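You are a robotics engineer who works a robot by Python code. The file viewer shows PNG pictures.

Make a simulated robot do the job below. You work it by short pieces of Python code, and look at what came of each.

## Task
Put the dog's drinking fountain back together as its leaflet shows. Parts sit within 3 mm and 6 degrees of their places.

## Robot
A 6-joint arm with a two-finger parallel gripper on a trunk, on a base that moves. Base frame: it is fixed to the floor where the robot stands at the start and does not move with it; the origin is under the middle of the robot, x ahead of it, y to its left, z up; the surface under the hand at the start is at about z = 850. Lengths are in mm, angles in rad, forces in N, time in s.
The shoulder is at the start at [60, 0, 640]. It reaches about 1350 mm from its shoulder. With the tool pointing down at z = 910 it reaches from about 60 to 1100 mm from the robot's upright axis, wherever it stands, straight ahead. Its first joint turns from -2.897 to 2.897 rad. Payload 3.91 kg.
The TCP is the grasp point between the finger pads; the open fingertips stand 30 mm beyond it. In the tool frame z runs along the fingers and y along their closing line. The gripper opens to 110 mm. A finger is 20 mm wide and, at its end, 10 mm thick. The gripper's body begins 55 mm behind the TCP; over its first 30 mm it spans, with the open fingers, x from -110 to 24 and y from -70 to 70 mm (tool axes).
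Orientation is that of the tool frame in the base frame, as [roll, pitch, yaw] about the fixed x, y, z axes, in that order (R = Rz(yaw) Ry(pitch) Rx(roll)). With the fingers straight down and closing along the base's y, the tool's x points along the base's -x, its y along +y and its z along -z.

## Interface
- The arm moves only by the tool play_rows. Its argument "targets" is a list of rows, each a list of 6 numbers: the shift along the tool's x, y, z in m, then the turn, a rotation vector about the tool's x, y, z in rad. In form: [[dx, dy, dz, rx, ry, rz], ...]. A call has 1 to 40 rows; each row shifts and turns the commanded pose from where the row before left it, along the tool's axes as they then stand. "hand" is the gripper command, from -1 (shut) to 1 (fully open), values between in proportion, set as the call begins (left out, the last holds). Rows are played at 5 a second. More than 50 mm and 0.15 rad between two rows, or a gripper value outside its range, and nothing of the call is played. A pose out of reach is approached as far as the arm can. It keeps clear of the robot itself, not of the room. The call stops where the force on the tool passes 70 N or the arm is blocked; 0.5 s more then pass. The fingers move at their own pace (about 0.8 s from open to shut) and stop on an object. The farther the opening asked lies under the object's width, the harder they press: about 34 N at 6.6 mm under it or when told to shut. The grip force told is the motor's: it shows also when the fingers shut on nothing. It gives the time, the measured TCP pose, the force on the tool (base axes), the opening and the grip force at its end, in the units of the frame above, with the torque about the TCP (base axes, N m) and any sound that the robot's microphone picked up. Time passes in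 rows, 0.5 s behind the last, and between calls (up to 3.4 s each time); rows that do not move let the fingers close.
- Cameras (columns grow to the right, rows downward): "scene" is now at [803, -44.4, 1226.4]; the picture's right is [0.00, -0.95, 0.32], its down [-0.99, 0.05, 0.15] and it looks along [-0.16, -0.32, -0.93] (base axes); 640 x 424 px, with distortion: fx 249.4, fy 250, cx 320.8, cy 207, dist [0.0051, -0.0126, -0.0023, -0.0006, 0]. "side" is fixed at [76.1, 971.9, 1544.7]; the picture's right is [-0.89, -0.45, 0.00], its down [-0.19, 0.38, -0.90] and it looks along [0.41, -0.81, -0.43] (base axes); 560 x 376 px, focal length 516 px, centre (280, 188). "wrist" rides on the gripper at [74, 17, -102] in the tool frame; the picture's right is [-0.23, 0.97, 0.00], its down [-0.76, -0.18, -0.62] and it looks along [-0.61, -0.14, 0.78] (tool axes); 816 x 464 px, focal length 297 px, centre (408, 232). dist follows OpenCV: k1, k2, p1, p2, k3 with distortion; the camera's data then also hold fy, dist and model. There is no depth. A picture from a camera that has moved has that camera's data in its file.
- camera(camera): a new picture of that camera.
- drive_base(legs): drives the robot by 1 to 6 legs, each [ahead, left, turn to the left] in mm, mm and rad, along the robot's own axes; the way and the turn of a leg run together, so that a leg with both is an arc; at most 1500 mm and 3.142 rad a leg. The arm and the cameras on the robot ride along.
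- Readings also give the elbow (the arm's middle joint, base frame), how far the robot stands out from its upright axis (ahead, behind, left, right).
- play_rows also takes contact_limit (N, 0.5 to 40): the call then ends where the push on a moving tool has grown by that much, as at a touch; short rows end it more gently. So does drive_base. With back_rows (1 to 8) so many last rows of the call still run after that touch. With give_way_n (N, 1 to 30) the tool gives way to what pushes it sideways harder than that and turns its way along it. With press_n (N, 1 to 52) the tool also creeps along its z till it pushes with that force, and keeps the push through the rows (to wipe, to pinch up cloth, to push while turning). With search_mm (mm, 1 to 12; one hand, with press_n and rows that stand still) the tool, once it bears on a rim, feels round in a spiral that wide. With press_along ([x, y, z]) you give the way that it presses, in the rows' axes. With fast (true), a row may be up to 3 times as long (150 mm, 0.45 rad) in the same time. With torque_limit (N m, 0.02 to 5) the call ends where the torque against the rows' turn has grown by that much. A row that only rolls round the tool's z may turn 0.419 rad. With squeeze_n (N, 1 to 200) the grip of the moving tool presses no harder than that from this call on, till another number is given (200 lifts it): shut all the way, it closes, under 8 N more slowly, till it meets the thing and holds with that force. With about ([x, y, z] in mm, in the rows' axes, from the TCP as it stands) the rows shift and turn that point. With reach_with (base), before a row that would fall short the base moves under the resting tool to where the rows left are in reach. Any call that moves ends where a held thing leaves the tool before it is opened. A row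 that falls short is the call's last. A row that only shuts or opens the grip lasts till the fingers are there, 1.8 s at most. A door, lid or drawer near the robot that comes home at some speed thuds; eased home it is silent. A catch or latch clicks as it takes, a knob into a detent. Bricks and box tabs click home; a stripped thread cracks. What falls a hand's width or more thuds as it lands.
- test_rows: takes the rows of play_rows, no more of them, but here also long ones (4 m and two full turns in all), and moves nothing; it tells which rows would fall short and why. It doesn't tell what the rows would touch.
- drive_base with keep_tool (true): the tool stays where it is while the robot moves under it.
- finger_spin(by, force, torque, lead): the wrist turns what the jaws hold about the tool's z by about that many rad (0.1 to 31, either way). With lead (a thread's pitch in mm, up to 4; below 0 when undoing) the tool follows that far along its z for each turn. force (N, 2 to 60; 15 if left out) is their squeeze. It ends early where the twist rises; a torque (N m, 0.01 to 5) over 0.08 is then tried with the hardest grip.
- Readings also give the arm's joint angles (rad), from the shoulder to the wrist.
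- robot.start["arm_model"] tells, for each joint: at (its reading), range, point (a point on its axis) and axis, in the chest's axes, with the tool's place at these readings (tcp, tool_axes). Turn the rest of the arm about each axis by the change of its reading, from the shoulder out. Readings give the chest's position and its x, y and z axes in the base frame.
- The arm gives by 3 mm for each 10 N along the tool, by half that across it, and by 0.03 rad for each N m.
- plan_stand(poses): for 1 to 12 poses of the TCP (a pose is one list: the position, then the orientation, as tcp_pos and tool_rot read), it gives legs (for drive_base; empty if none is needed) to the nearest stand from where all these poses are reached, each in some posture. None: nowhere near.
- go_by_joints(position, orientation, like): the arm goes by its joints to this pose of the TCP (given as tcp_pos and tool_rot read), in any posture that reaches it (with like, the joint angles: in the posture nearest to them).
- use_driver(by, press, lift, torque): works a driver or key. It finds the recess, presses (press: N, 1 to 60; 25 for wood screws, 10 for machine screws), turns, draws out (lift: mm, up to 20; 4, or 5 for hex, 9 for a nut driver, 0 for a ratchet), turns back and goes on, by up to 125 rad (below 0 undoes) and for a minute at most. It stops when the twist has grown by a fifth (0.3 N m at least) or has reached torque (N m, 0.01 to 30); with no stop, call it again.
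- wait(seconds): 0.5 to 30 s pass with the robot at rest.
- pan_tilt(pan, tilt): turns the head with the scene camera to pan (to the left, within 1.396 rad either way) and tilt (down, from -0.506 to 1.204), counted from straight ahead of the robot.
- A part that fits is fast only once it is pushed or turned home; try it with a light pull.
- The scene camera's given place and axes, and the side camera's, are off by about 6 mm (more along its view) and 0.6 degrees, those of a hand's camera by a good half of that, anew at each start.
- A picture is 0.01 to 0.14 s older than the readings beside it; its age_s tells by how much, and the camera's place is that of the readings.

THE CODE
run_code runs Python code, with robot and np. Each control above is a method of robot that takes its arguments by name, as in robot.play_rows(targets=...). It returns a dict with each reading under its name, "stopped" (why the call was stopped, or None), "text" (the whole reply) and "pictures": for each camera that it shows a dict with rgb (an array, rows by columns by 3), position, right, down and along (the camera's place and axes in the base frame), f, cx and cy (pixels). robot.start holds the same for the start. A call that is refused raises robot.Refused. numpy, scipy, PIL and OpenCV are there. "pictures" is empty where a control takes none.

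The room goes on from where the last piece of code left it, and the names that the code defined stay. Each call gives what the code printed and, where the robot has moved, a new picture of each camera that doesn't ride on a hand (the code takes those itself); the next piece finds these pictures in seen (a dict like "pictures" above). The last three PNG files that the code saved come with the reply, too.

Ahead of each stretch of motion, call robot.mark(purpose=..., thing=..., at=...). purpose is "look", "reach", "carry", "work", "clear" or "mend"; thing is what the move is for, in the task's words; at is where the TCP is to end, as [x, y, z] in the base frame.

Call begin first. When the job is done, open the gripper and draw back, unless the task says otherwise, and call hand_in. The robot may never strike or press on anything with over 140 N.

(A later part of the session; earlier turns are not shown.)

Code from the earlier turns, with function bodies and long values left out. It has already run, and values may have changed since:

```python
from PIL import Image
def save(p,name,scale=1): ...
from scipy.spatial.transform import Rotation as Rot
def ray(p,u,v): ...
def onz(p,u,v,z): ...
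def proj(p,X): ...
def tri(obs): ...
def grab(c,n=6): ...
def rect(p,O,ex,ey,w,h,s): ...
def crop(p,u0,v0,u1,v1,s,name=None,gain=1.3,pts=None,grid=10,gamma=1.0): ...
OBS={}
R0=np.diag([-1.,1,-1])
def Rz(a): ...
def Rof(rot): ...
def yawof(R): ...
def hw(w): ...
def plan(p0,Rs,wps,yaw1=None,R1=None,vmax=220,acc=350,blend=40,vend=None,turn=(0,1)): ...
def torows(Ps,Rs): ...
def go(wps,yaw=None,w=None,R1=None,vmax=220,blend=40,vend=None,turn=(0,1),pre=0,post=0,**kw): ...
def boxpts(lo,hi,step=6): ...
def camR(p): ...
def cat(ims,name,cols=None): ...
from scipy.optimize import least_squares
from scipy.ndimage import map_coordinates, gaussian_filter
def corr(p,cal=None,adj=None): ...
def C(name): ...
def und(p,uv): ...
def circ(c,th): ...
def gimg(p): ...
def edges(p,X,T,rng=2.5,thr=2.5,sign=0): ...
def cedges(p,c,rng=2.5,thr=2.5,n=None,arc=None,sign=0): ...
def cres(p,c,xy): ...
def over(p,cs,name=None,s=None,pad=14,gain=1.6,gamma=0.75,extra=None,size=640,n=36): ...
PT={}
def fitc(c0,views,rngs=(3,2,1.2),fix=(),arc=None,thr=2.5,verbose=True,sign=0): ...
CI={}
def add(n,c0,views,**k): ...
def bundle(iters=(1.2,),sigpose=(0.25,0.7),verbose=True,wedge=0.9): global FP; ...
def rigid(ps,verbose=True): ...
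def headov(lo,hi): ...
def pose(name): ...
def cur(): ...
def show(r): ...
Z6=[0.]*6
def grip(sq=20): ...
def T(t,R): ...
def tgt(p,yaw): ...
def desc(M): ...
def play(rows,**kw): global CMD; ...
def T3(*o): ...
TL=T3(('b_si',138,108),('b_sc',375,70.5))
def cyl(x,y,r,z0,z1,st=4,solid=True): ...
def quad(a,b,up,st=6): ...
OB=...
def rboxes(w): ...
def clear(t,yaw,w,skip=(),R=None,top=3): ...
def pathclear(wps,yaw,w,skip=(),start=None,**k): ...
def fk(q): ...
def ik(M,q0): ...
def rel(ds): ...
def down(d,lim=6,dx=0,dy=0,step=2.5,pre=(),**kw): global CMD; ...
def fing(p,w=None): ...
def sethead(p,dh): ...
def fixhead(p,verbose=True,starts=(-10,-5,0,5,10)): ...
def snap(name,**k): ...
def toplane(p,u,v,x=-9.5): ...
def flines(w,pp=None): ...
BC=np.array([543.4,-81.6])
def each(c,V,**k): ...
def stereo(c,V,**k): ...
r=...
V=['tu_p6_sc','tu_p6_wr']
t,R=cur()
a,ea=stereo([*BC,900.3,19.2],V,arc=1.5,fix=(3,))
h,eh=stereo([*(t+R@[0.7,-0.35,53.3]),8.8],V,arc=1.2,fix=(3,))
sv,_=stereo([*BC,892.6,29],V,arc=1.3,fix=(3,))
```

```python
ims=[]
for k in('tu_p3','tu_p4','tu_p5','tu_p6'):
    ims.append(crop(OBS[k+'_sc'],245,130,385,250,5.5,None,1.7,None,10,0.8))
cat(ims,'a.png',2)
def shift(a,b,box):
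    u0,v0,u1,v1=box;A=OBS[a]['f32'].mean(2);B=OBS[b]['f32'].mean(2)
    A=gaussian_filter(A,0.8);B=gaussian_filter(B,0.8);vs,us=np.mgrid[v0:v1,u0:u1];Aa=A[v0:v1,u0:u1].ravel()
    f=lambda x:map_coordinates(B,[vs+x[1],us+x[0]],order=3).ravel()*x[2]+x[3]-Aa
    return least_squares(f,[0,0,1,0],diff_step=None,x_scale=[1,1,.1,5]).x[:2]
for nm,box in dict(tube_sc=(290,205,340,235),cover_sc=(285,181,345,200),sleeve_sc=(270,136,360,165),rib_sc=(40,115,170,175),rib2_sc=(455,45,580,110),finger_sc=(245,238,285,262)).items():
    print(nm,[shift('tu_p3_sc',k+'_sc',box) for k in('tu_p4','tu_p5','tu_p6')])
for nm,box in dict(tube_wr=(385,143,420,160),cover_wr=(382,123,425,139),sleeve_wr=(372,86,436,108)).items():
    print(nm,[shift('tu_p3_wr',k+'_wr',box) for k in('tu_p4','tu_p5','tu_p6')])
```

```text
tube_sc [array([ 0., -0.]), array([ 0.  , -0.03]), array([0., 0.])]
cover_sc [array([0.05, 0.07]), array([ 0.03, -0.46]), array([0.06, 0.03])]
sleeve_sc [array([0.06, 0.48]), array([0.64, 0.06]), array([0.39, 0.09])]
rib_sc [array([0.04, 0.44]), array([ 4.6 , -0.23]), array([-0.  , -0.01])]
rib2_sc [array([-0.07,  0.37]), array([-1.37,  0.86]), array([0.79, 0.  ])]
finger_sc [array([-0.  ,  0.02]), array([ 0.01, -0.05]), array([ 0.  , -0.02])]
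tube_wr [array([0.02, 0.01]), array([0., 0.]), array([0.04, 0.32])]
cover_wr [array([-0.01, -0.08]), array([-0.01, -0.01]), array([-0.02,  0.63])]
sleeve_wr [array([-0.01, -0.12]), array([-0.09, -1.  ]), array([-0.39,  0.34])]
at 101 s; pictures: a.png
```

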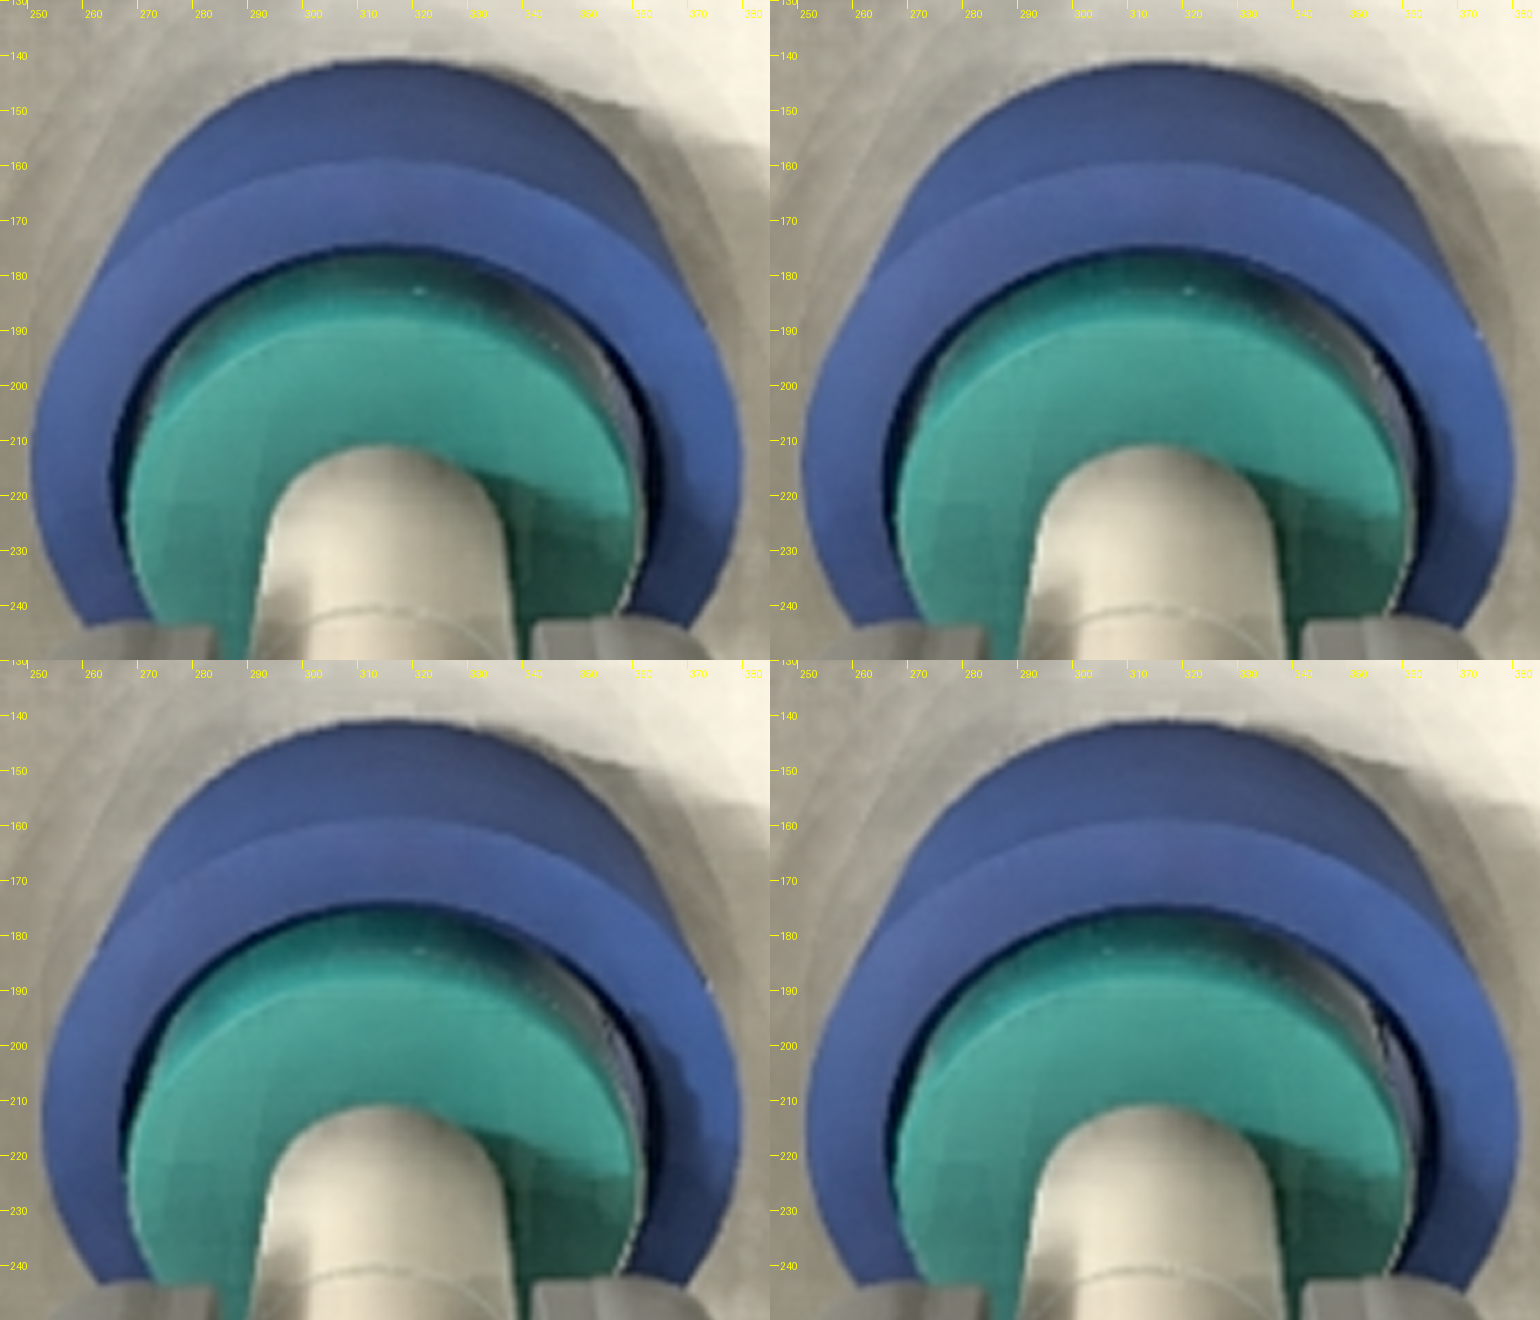

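```python
robot.mark(purpose='mend',thing='pump with cover and tube',at=[542.7,-81,966])
r=play(rel([[0,0,3],[0,0,2.5],[0,0,1.5]])+[Z6]*3)
fz=r['mean force'][2]
r=play(rel([[0,0,0.8]]*4+[[0,0,2]]*6)+[Z6]*3,contact_limit=max(fz,0)+3)
s,w=snap('tu_p7');V=['tu_p7_sc','tu_p7_wr'];t,R=cur();print(desc(T(t,R)))
cat([crop(s,235,120,395,260,5,None,1.8,None,10,0.8),crop(w,345,75,465,190,6,None,1.8,None,10,0.8)],'a.png')
```

```text
t 102.6 tcp [543.3, -81.3, 952.8] yaw 1.600 zax [0.0006, 0.0] F [-0.8, 0.2, 5.6] M [0.01, 0.02, -0.01] w 17.1 gf 20.2 stopped None
    mean force: [-0.08, 0.18, 6.1]
   read-cmd [  0.1  -0.4 -19.7   6.3   4.    0.7]
t 105.4 tcp [541.7, -79.3, 966.0] yaw 1.600 zax [0.0006, 0.0] F [0.1, 0.1, 0.1] M [0.01, 0.02, 0.0] w 17.1 gf 20.1 stopped None
    mean force: [-0.31, -0.24, -0.03]
   read-cmd [ -1.5   1.6 -21.7   6.3   4.    0.7]
   pose spread [[0.0, 0.6, -0.1], [1.0, -0.7, 0.3], [-1.0, 0.1, -0.2]]
   head tu_p7 [13.67  4.28 -0.09] inliers 32
[ 541.7  -79.9  966.1    0.1   -1.7 1599.2]
at 105 s; pictures: scene, side, a.png
```

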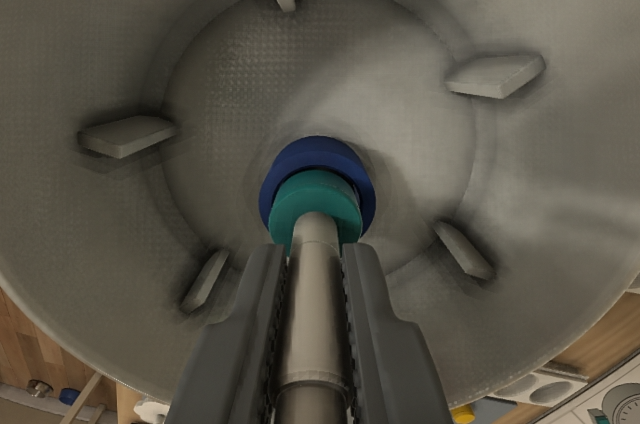

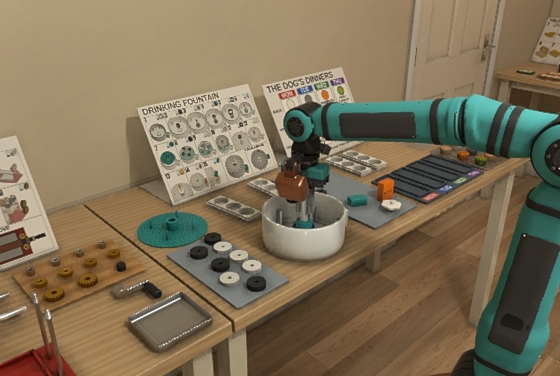

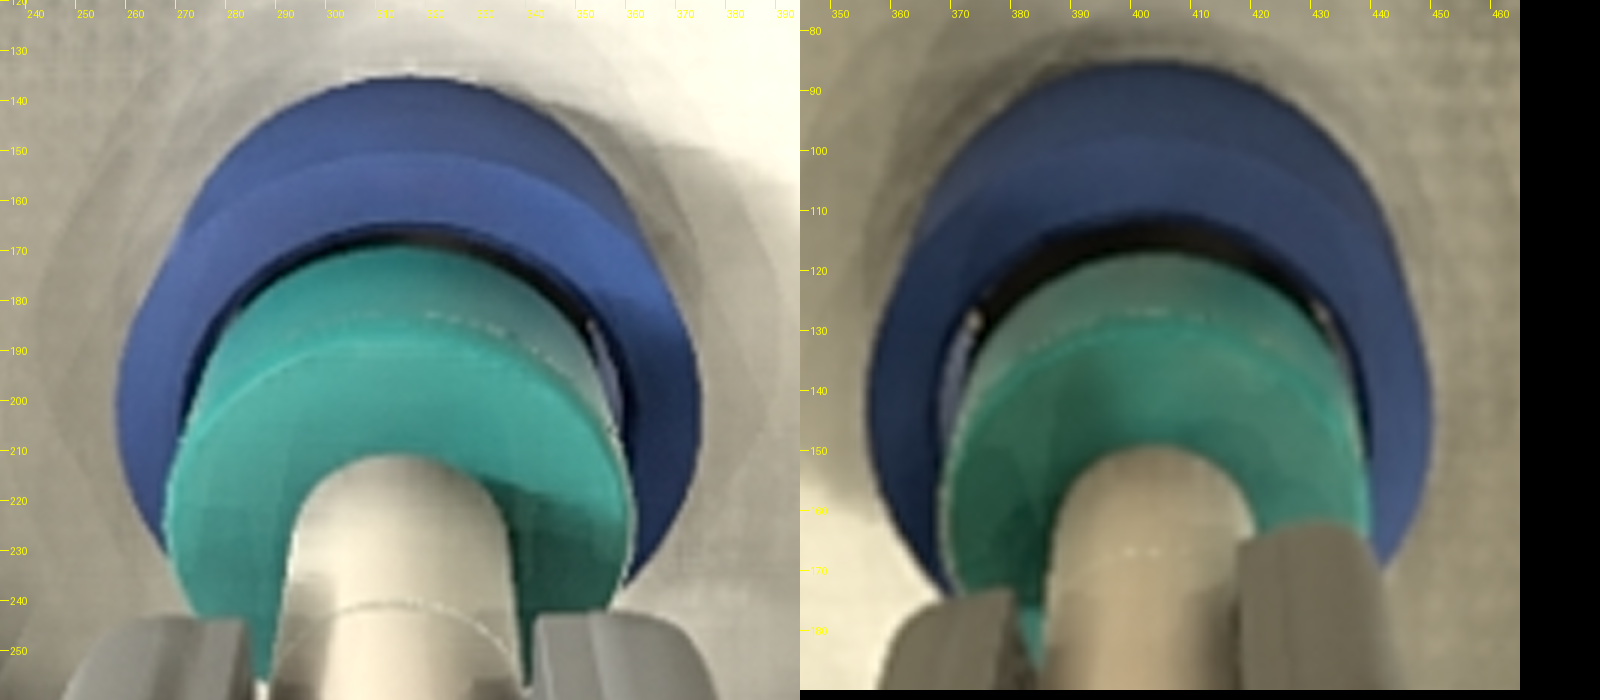

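```python
s,w=grab('scene',16),grab('wrist',40)
cat([crop(s,260,145,375,225,7,None,4,None,10,0.7),crop(w,358,95,450,160,8.7,None,5,None,10,0.7)],'a.png')
print(s['f32'][163:172,315].round(0),w['f32'][109:119,404].round(0))
print(OBS['sl_p_sc']['f32'][157,317],OBS['cov_p3_sc']['f32'][200,315],OBS['cov_p3_wr']['f32'][137,402])
```

```text
[[28. 39. 65.]
 [25. 34. 56.]
 [12. 18. 33.]
 [14. 17. 26.]
 [ 8. 10. 13.]
 [ 5. 10. 10.]
 [ 7. 22. 21.]
 [19. 45. 45.]
 [16. 50. 50.]] [[19. 25. 39.]
 [14. 19. 30.]
 [ 9. 12. 20.]
 [ 6.  8. 11.]
 [ 6.  6.  6.]
 [ 6.  6.  4.]
 [ 6.  6.  4.]
 [ 4.  5.  2.]
 [11. 16. 11.]
 [28. 36. 30.]]
[49.25 46.75 41.25] [41.25 39.   34.75] [34.62 31.5  23.62]
at 105 s; pictures: a.png
```

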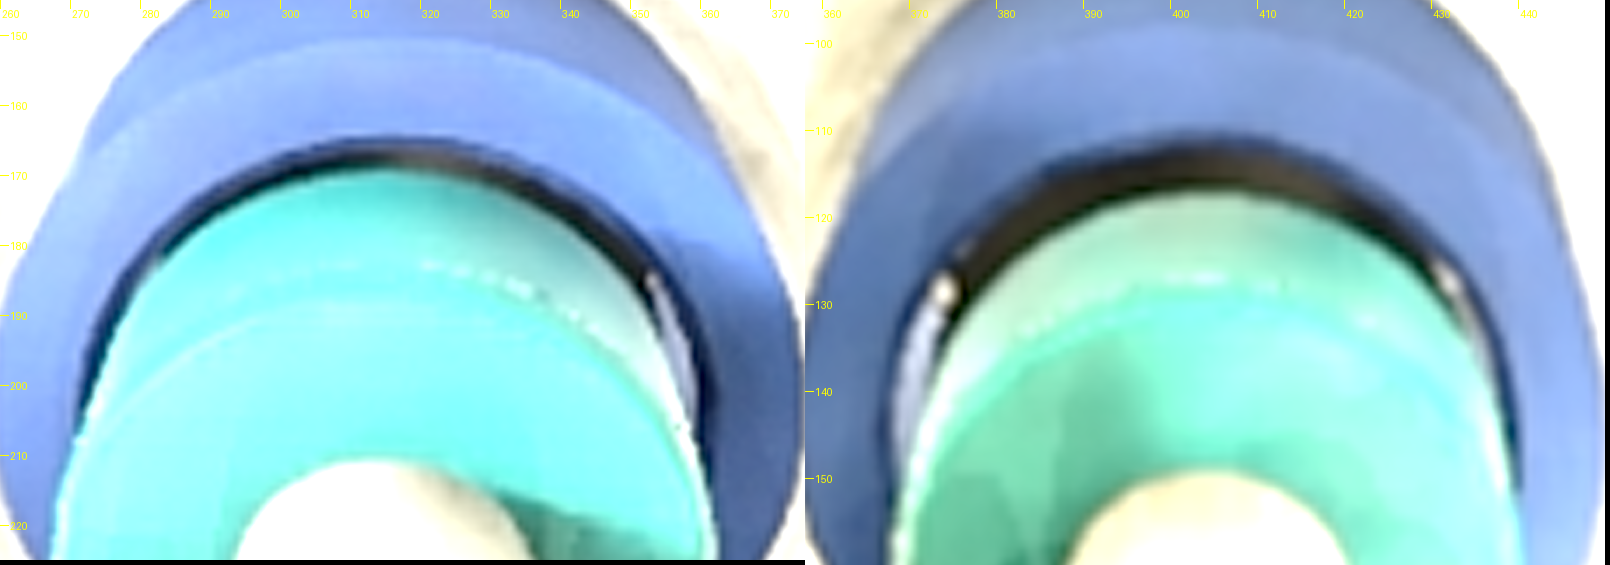

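```python
robot.mark(purpose='mend',thing='teal pump cover with tube',at=[542.7,-81,953])
r=down(19,9,step=1.7)
s,w=snap('tu_p8');V=['tu_p8_sc','tu_p8_wr'];t,R=cur();print(desc(T(t,R)))
a,ea=stereo([*BC,900.3,19.2],V,arc=1.5,fix=(3,));h,eh=stereo([*(t+R@[0.7,-0.35,53.3]),8.8],V,arc=1.2,fix=(3,));sv,_=stereo([*BC,892.6,29],V,arc=1.3,fix=(3,));print(a,h,sv,R.T@(h[:3]-t))
```

```text
t 108.4 tcp [542.5, -81.4, 952.8] yaw 1.600 zax [0.0006, 0.0] F [0.9, -0.1, 0.6] M [-0.02, -0.02, -0.02] w 17.1 gf 20.2 stopped stopped in row 12: the force on the tool changed by as much as was asked; the commanded pose now lies on the row's line, as far along as the tool got
    stopped in row 12: the force on the tool changed by as much as was asked; the commanded pose now lies on the row's line, as far along as the tool got
   read-cmd [ -0.6  -0.5 -15.9   6.3   4.    0.7]
   pose spread [[0.1, -0.3, -0.5], [0.4, -0.1, -0.4], [-0.6, 0.4, 0.9]]
   head tu_p8 [13.45  4.13 -0.12] inliers 30
[ 542.4  -81.1  953.3    0.4   -1.3 1599.3]
[542.87 -82.04 899.27  19.2 ] [542.83 -81.62 900.19   8.8 ] [543.23 -81.99 893.36  29.  ] [ 0.42 -0.44 53.11]
at 108 s; pictures: scene, side
```

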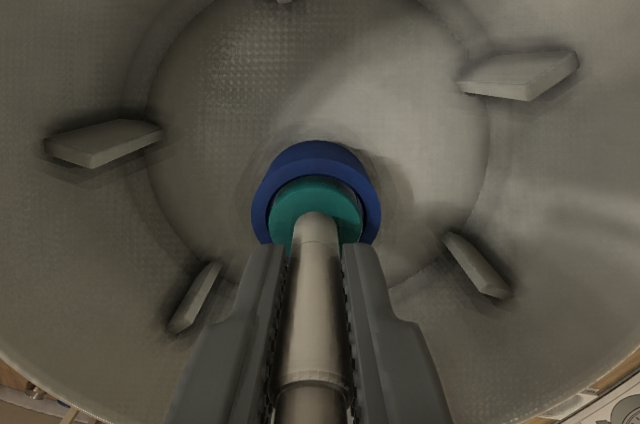

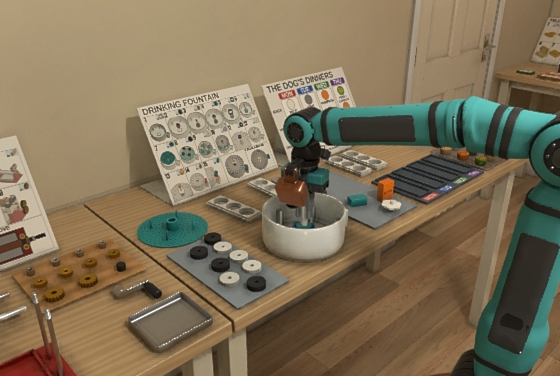

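```python
AX=np.array([543.0,-81.7])
OB['tubeasm']=np.concatenate([cyl(*AX,9,900,965,2),cyl(*AX,7,965,997,2)])
OB['pumpasm']=cyl(*AX,29,862,893)
def presspose(sg,th,r0,h=0,yaw=1.6):
    Ry=Rz(yaw)@R0;u=sg*Ry[:,0]   # direction from the axis to the hand
    R=Rot.from_rotvec(np.cross([0,0,1],u)*th).as_matrix()@Ry
    tip=np.r_[AX,900+h]+u*r0+[0,0,-(r0-19.5)*np.tan(th)]
    return tip-R[:,2]*30,R
for sg in(-1,1):
    for th,r0 in((0.14,24),(0.17,24),(0.2,23.5)):
        t_,R_=presspose(sg,th,r0);print(sg,th,r0,t_,clear(t_,0,0,R=R_,top=6))
```

```text
-1 0.14 24 [542.18 -53.53 929.07] [(5.2, 'tubeasm', 'body'), (5.2, 'tubeasm', 'f1'), (5.2, 'tubeasm', 'f2'), (5.6, 'pumpasm', 'f1'), (5.6, 'pumpasm', 'f2'), (7.5, 'tubeasm', 'f1u')]
-1 0.17 24 [542.15 -52.64 928.8 ] [(5.2, 'tubeasm', 'f1'), (5.2, 'tubeasm', 'f2'), (5.3, 'pumpasm', 'f1'), (5.3, 'pumpasm', 'f2'), (7.8, 'tubeasm', 'body'), (8.2, 'tubeasm', 'f1u')]
-1 0.2 23.5 [542.14 -52.25 928.59] [(4.8, 'tubeasm', 'f1'), (4.8, 'tubeasm', 'f2'), (5.0, 'pumpasm', 'f1'), (5.0, 'pumpasm', 'f2'), (8.5, 'tubeasm', 'f1u'), (8.5, 'tubeasm', 'f2u')]
1 0.14 24 [ 543.82 -109.87  929.07] [(5.1, 'tubeasm', 'body'), (5.2, 'tubeasm', 'f1'), (5.2, 'tubeasm', 'f2'), (5.6, 'pumpasm', 'f1'), (5.6, 'pumpasm', 'f2'), (7.5, 'tubeasm', 'f1u')]
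1 0.17 24 [ 543.85 -110.76  928.8 ] [(5.2, 'tubeasm', 'f1'), (5.2, 'tubeasm', 'f2'), (5.3, 'pumpasm', 'f1'), (5.3, 'pumpasm', 'f2'), (5.7, 'tubeasm', 'head'), (7.8, 'tubeasm', 'body')]
1 0.2 23.5 [ 543.86 -111.15  928.59] [(3.4, 'tubeasm', 'head'), (4.8, 'tubeasm', 'f1'), (4.8, 'tubeasm', 'f2'), (5.0, 'pumpasm', 'f1'), (5.0, 'pumpasm', 'f2'), (8.5, 'tubeasm', 'f1u')]
at 108 s; pictures: none, as the robot has not moved
```

```python
t1,R1=presspose(-1,0.17,24,h=24);t2,_=presspose(-1,0.17,24,h=7)
print(clear(presspose(-1,0.17,24)[0],0,0,['tubeasm','pumpasm'],R=R1))
robot.mark(purpose='mend',thing='teal pump cover',at=list(map(float,t2)))
go([t1],R1=R1,w=32,pre=3,vmax=60)
go([t2],R1=R1,w=0,pre=1,vmax=40,squeeze_n=15)
s,w=snap('cv_fix');V=['cv_fix_sc','cv_fix_wr'];t,R=cur();print(desc(T(t,R)))
cat([over(C(v),[[*AX,900,19.2],[*AX,893,29],[*AX,900,9]],pad=70,size=800,gain=1.7) for v in V],'a.png')
```

```text
[(12.7, 'bowl', 'head'), (33.4, 'bowl', 'body'), (51.4, 'bowl', 'f1u')]
t 110.4 tcp [543.1, -53.0, 952.2] yaw 1.598 zax [-0.002, -0.1703] F [-0.7, 0.7, 0.1] M [-0.02, 0.03, -0.02] w 32.1 gf 0.1 stopped None
   read-cmd [ 0.2 -0.6  0.5 -0.9  1.5 -3.1]
   rows 7 miss [ 0.95 -0.36 -0.6 ]
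t 113.0 tcp [543.6, -52.4, 935.5] yaw 1.597 zax [0.007, -0.171] F [0.2, -0.7, -0.1] M [0.02, -0.01, -0.02] w 0.0 gf 20.0 stopped None
   read-cmd [ 1.6 -0.3  0.2  1.1 -0.4 -6.5]
   rows 4 miss [ 1.45  0.24 -0.3 ]
   pose spread [[1.1, -1.0, -0.4], [-0.4, 0.1, 0.2], [-0.7, 0.9, 0.2]]
   head cv_fix [10.97  5.15 -1.21] inliers 35
[ 542.5  -51.4  935.9    6.3 -171.5 1596.5]
at 113 s; pictures: scene, side, a.png
```

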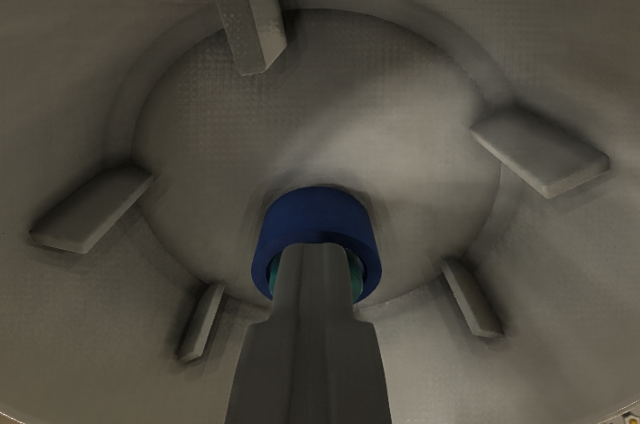

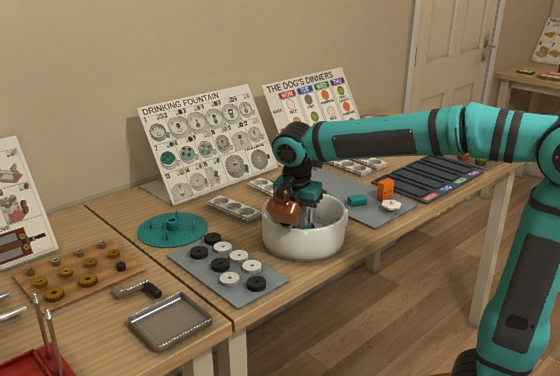

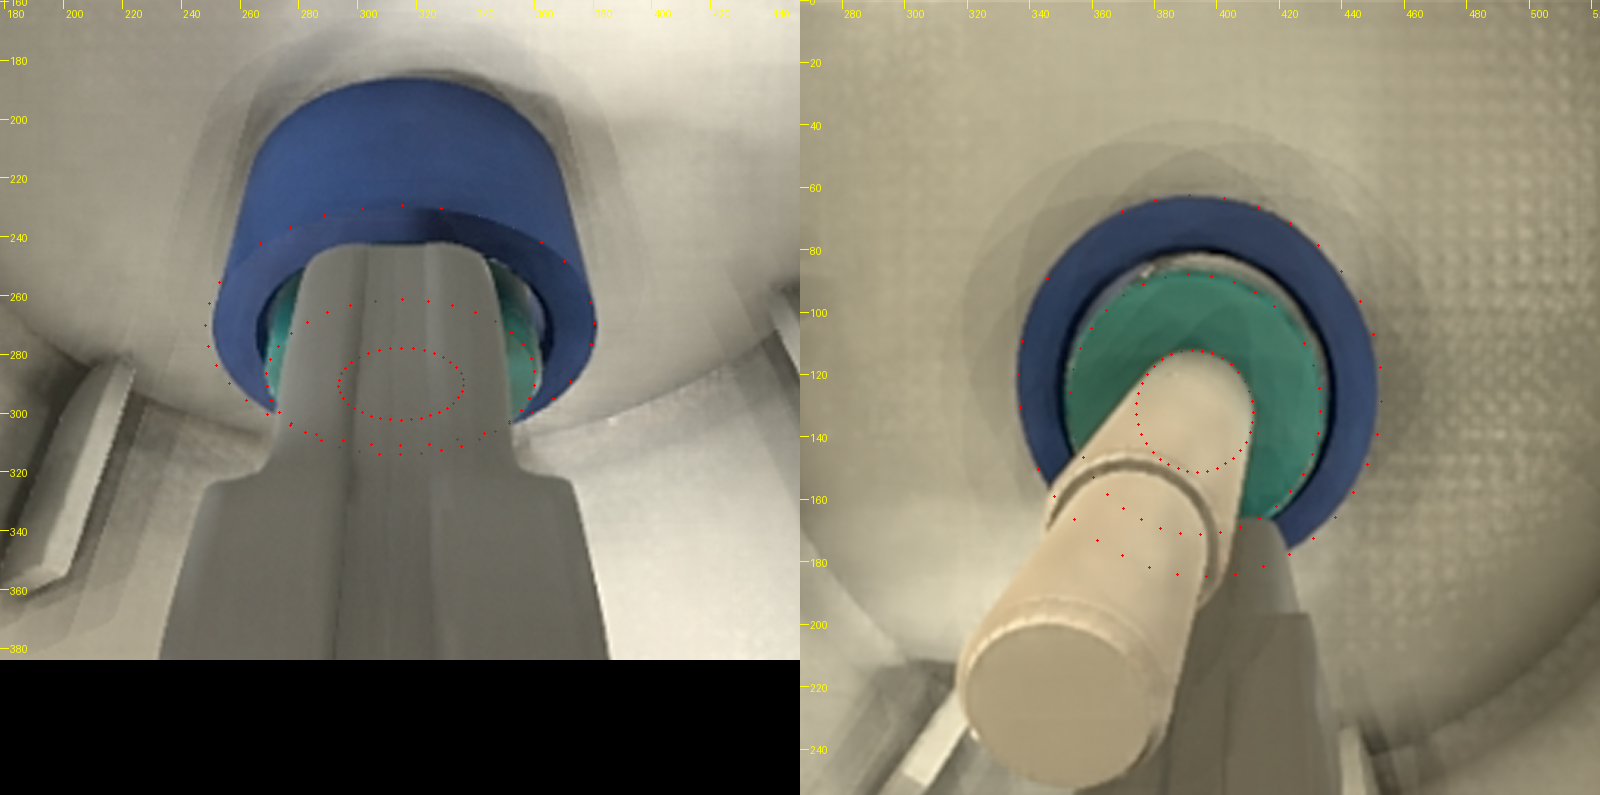

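```python
r=down(12,8,dx=0.3,dy=-1.6,step=1.7)
s,w=snap('cv_fix2');V=['cv_fix2_sc','cv_fix2_wr'];t,R=cur();print(desc(T(t,R)))
cat([over(C(v),[[*AX,900,19.2],[*AX,893,29],[*AX,900,9],[*AX,996.5,6.3]],pad=40,size=800,gain=1.7) for v in V[1:]],'a.png')
```

```text
t 115.1 tcp [542.8, -54.0, 929.4] yaw 1.601 zax [0.0108, -0.1748] F [0.8, 0.5, 0.6] M [-0.01, -0.02, 0.02] w 0.0 gf 19.5 stopped stopped in row 8: the force on the tool changed by as much as was asked; the commanded pose now lies on the row's line, as far along as the tool got
    heard: snap
    stopped in row 8: the force on the tool changed by as much as was asked; the commanded pose now lies on the row's line, as far along as the tool got
   read-cmd [ 0.5 -0.3  6.1  4.9 -4.2 -2.5]
   pose spread [[0.6, -0.7, 0.5], [0.7, 0.4, 0.1], [-1.3, 0.3, -0.7]]
   head cv_fix2 [10.99  5.1  -1.24] inliers 34
[ 542.2  -53.3  928.9    9.6 -174.6 1599.9]
at 115 s; pictures: scene, side, a.png
```

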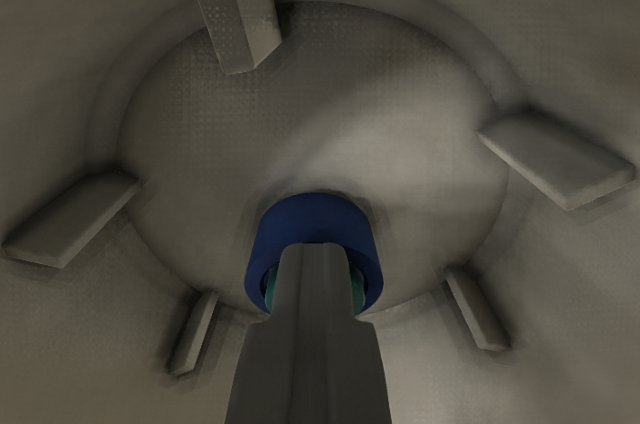

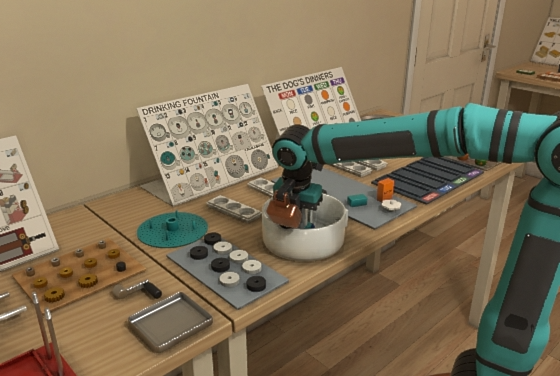

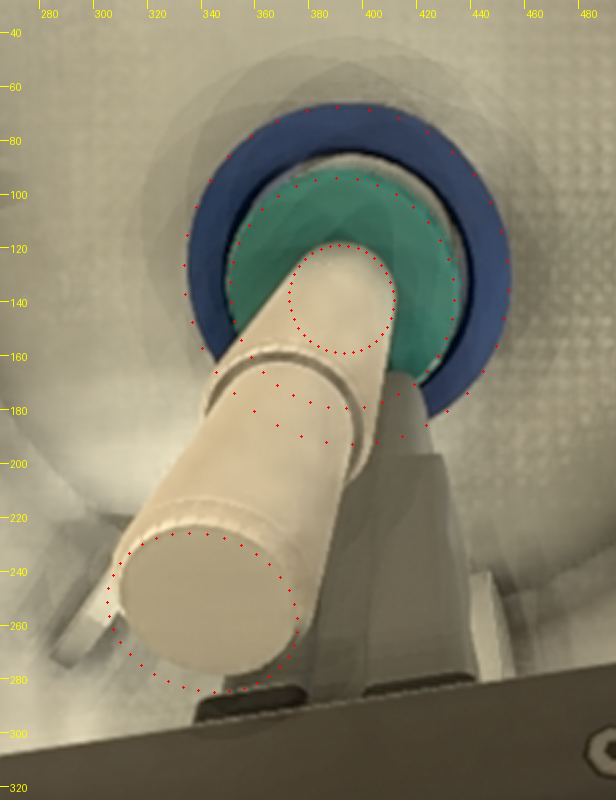

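```python
ims=[crop(OBS['a_sc'],335,325,375,385,10,None,1.4,None,5),crop(OBS['pump_h_sc'],60,285,170,385,6,None,1.8,None,10,0.8),crop(OBS['imp_h_sc'],0,345,90,424,7,None,2,None,10,0.8),
 crop(OBS['pump_p_sc'],65,35,200,110,5,None,1.6,None,10),crop(OBS['pump_p_wr'],490,170,560,240,8,None,1.5,None,10),crop(OBS['tu_p_sc'],590,215,640,300,7,None,1.6,None,10)]
cat(ims,'a.png',3)
ex=(PT['BR']-PT['BL']);W=np.linalg.norm(ex);ex/=W;ey=PT['BL']-TL;ey-=ex*(ey@ex);H=np.linalg.norm(ey);ey/=H;O=PT['BL']-ey*H
def leaf(v,x0,y0,x1,y1,s,gain=1.5):
    p=C(v) if isinstance(v,str) else v
    return Image.fromarray(np.clip(rect(p,O+x0*ex+y0*ey,ex,ey,x1-x0,y1-y0,s)*gain,0,255).astype(np.uint8))
cat([leaf('b_sc',0,105,280,205,6),leaf('a_sc',0,105,280,205,6)],'b.png',1)
cat([leaf('cov_h_wr',200,195,425,300,6,1.7),leaf('sl_h_wr',200,195,425,300,6,1.7)],'c.png',1)
```

```text
at 115 s; pictures: b.png, c.png
```

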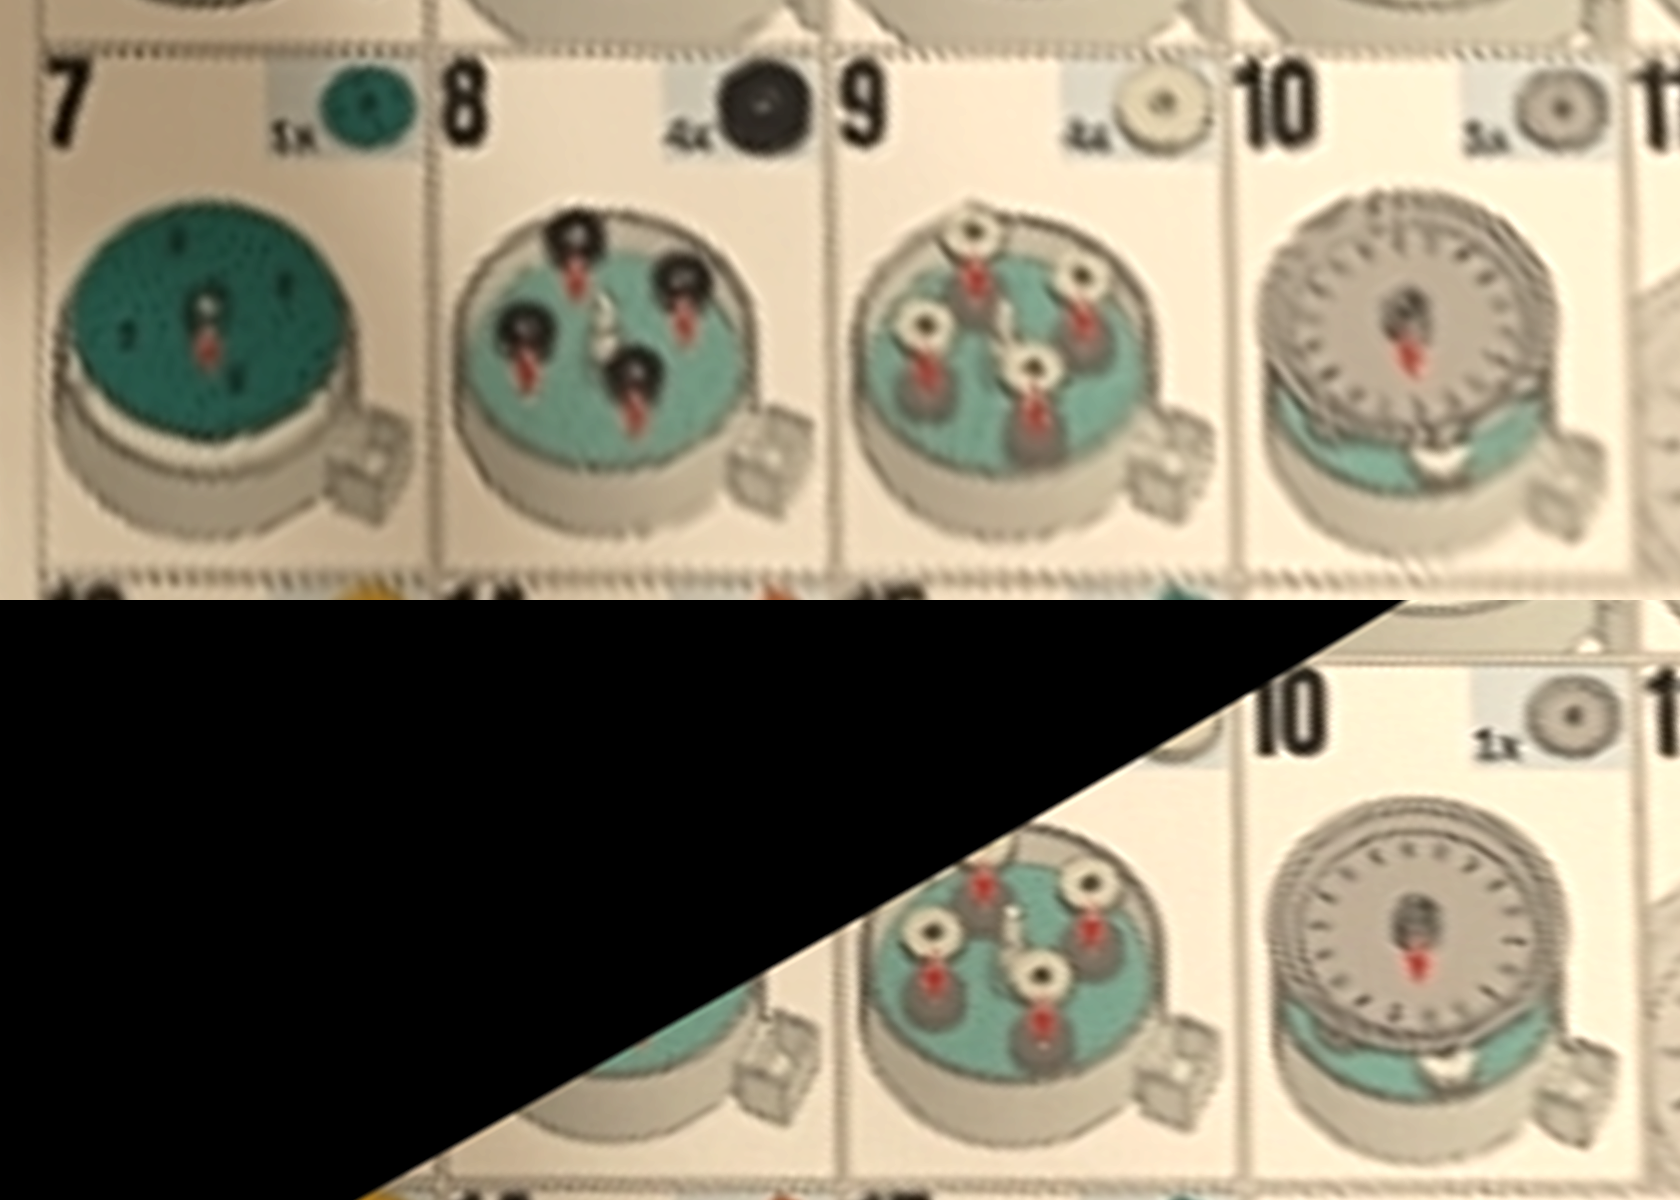

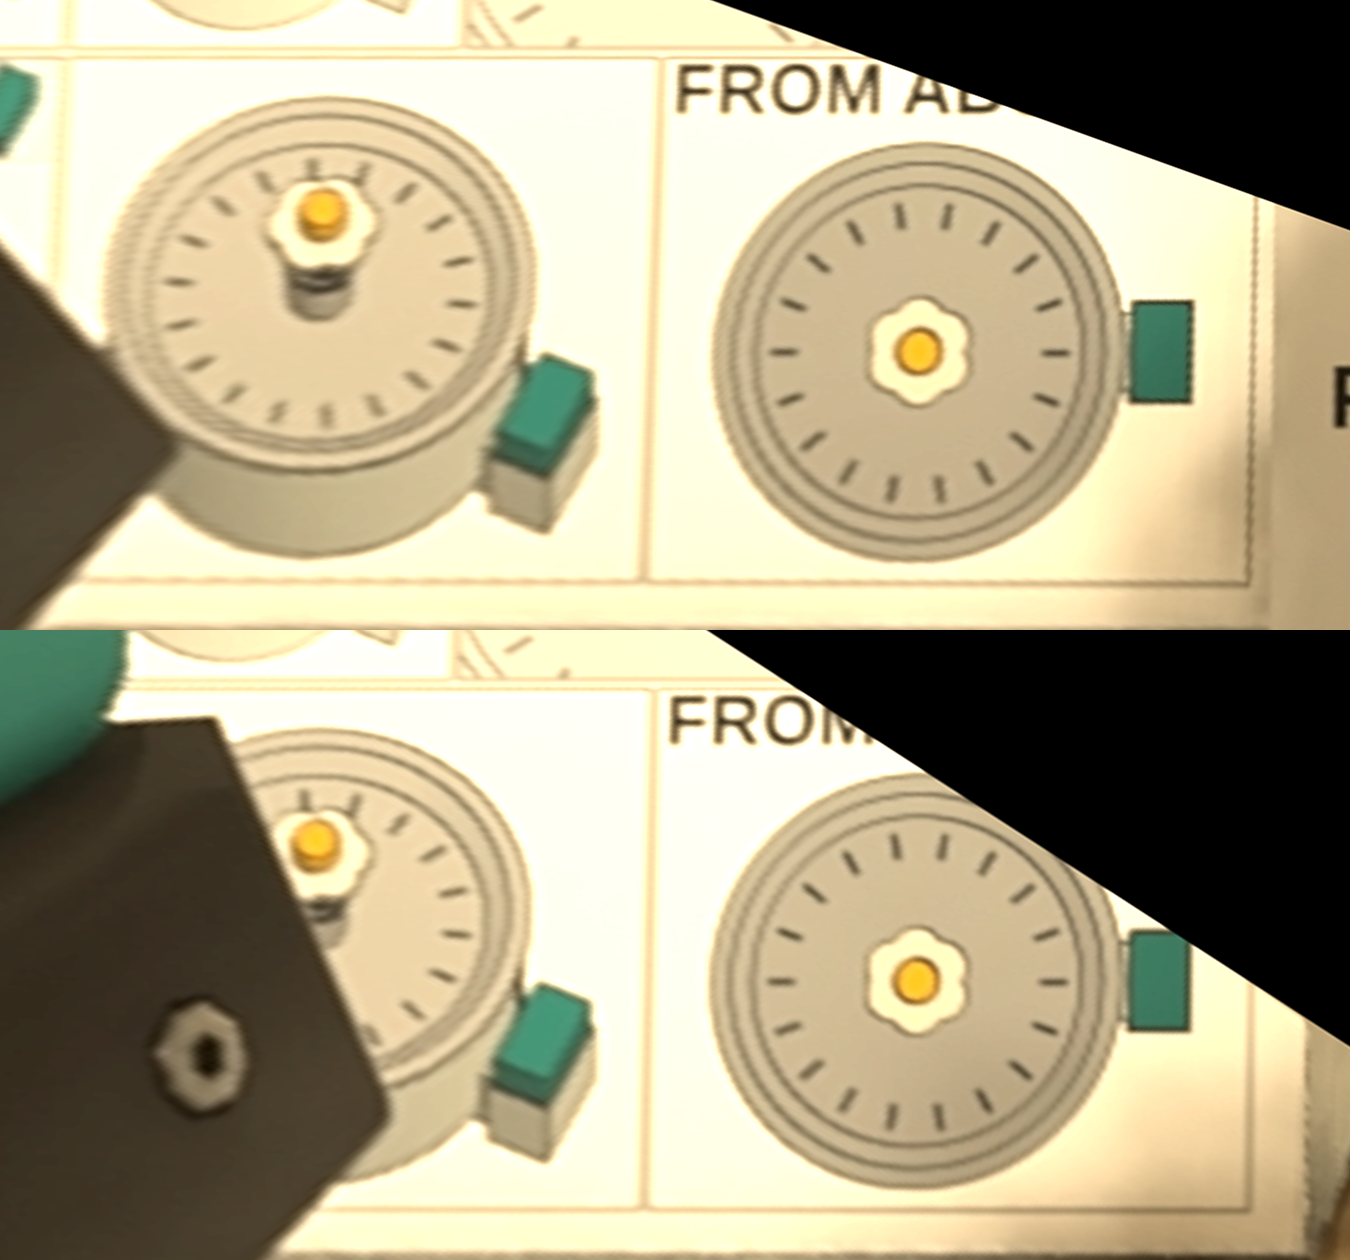

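View /workdir/runs/start0/a.png

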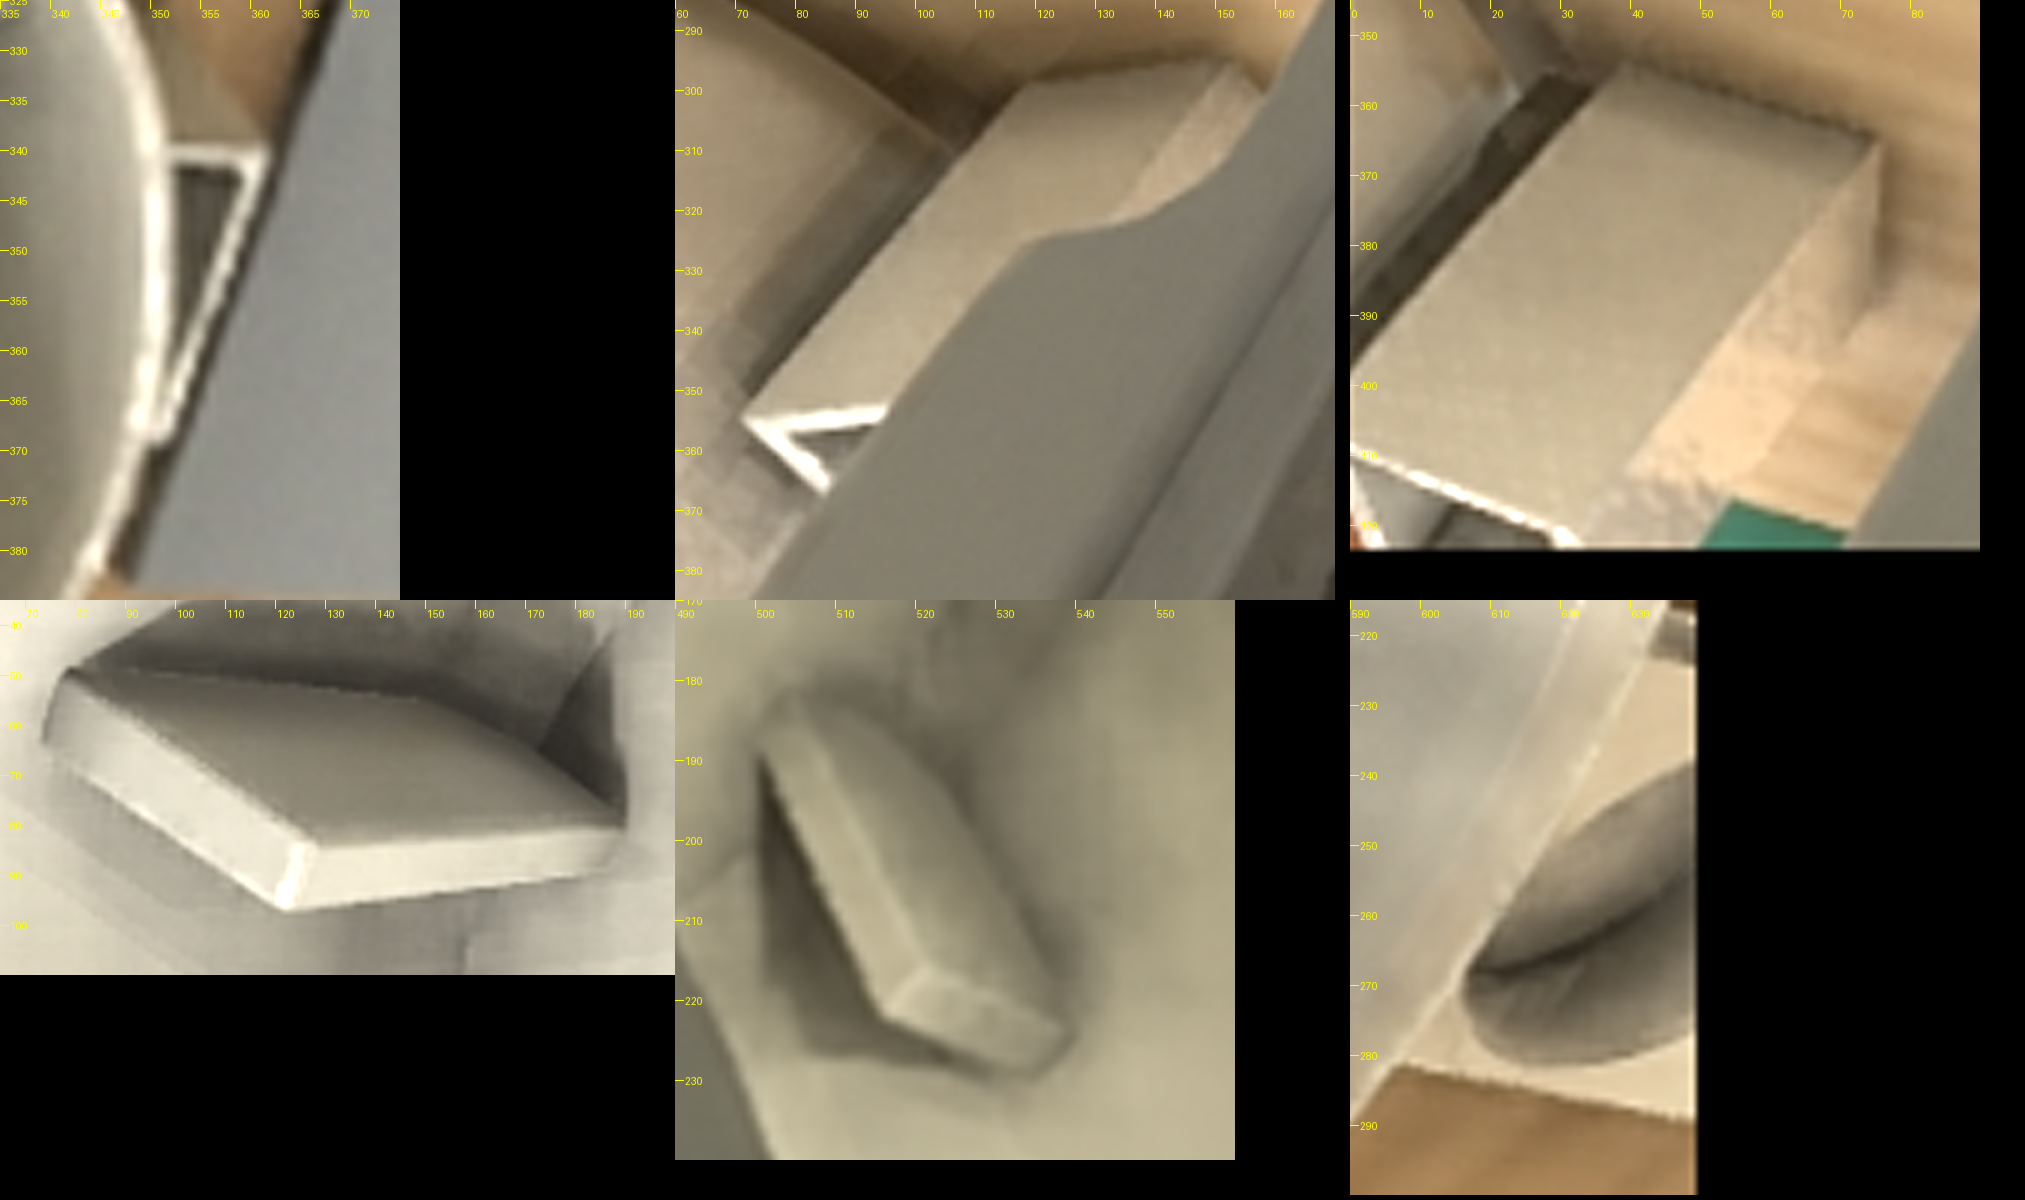

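```python
az=lambda X,c=BC:float(np.degrees(np.arctan2(X[1]-c[1],X[0]-c[0])))
rb=T3(('pump_p_sc',124,90),('pump_p_wr',518.7,219));print('rib',az(rb),np.hypot(*(rb[:2]-BC)))
for v,uv in [('pump_p_sc',(540,156)),('pump_p_sc',(162,283)),('pump_p_wr',(242,97)),('pump_p_wr',(550,73)),('pump_p_wr',(410.5,270))]:
    X=onz(C(v),*uv,rb[2]);print(v,az(X),np.hypot(*(X[:2]-BC)))
b1=T3(('pump_h_sc',119,298),('imp_h_sc',39,353.5));b2=T3(('pump_h_sc',152.5,294.5),('imp_h_sc',76,364.5));print('side wall dir',np.degrees(np.arctan2(*(b2-b1)[1::-1])))
p1=T3(('a_sc',362,339),('imp_h_sc',31.5,421.5));p2=onz(C('a_sc'),351.5,369.7,p1[2]);print(p2,'pocket dir',az((p1+p2)/2),np.degrees(np.arctan2(*(p2-p1)[1::-1]))+90,np.linalg.norm(p2-p1),np.hypot(*((p1+p2)[:2]/2-BC)))
TC=CI['tray'][0][:2]
for o in [(('a_sc',140,44.5),('b_sc',179.5,281)),(('a_sc',216.5,79.5),('b_sc',236,302)),(('a_sc',198,145.5),('b_sc',199.5,375)),(('a_sc',119.5,117),('b_sc',132,346))]:
    X=T3(*o);print('peg',az(X,TC),np.hypot(*(X[:2]-TC)))
```

```text
[608.36 -27.85 903.66] [-0.3 -0.1 -0.1 -0.1]
rib 39.60672268601387 84.31666439047876
pump_p_sc -80.77062769184951 84.58021808066596
pump_p_sc 100.1641282742926 84.88674885739276
pump_p_wr -140.12928247136162 84.38332644926908
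pump_p_wr 99.41561571489507 84.83766193412794
pump_p_wr -19.832989381800378 84.84974383714412
[ 529.75 -195.25  850.42] [-0.3  0.3  0.4 -0.2]
[ 517.9  -225.3   850.47] [ 0.6 -0.6 -0.8  0.4]
side wall dir -111.5223243128409
[ 519.21 -225.5   899.48] [ 0.3  0.4 -0.1 -1. ]
[ 468.26 -206.51  899.48] pocket dir -110.27952713474359 249.55819038966794 54.379648742738596 143.2868576240701
[926.98  39.84 899.71] [ 1.5 -0.1 -1.3  0.2]
peg 20.798005126763755 48.36352316925321
[910.21 -30.25 862.51] [ 0.5 -0.  -0.4  0.1]
peg -61.74550353064545 60.08134316027728
[826.97  -2.39 873.63] [-0.4  0.1  0.4 -0.1]
peg -155.42715774842566 60.25293988455715
[856.79  75.12 877.06] [-0.  0.  0. -0.]
peg 115.46951439795521 58.09592043802305
at 115 s; pictures: none, as the robot has not moved
```

```python
POCK=np.radians(-110.15)
OB['tray']=np.concatenate([cyl(*TC,94.5,850,854),cyl(*TC,16,854,880)])
t,R=cur()
wp=[[t[0]+2,t[1]+16,1005],[TC[0],TC[1],1015],[TC[0],TC[1],945]]
pathclear(wp,1.6,30,blend=[22,50],turn=(0.25,0.8),vend=(45,8))
robot.mark(purpose='reach',thing='teal filter tray',at=[TC[0],TC[1],895])
go(wp,yaw=1.6,blend=[22,50],turn=(0.25,0.8),vend=(45,8))
s,w=snap('tr_h');V=['tr_h_sc','tr_h_wr'];t,R=cur();print(desc(T(t,R)))
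save(s,'a.png',2);save(w,'b.png',2)
```

```text
path clearance [((8.3, 'tubeasm', 'body'), 0), ((9.1, 'tubeasm', 'body'), 0), ((13.3, 'tubeasm', 'f1'), 1)] rows 15
t 118.6 tcp [881.7, 23.7, 944.3] yaw 1.604 zax [-0.0005, -0.002] F [-0.2, 0.4, -0.1] M [0.02, -0.01, 0.0] w 0.0 gf 19.8 stopped None
   read-cmd [ 0.   0.6  0.4  3.7 -6.   1.2]
   rows 15 miss [-0.07  1.03 -0.7 ]
   pose spread [[0.4, -0.3, -0.2], [0.4, 0.2, 0.4], [-0.9, 0.1, -0.2]]
   head tr_h [11.17  4.46 -1.08] inliers 38
[ 881.3   24.   944.5    0.2   -2.6 1602.7]
at 119 s; pictures: scene, side, a.png, b.png
```

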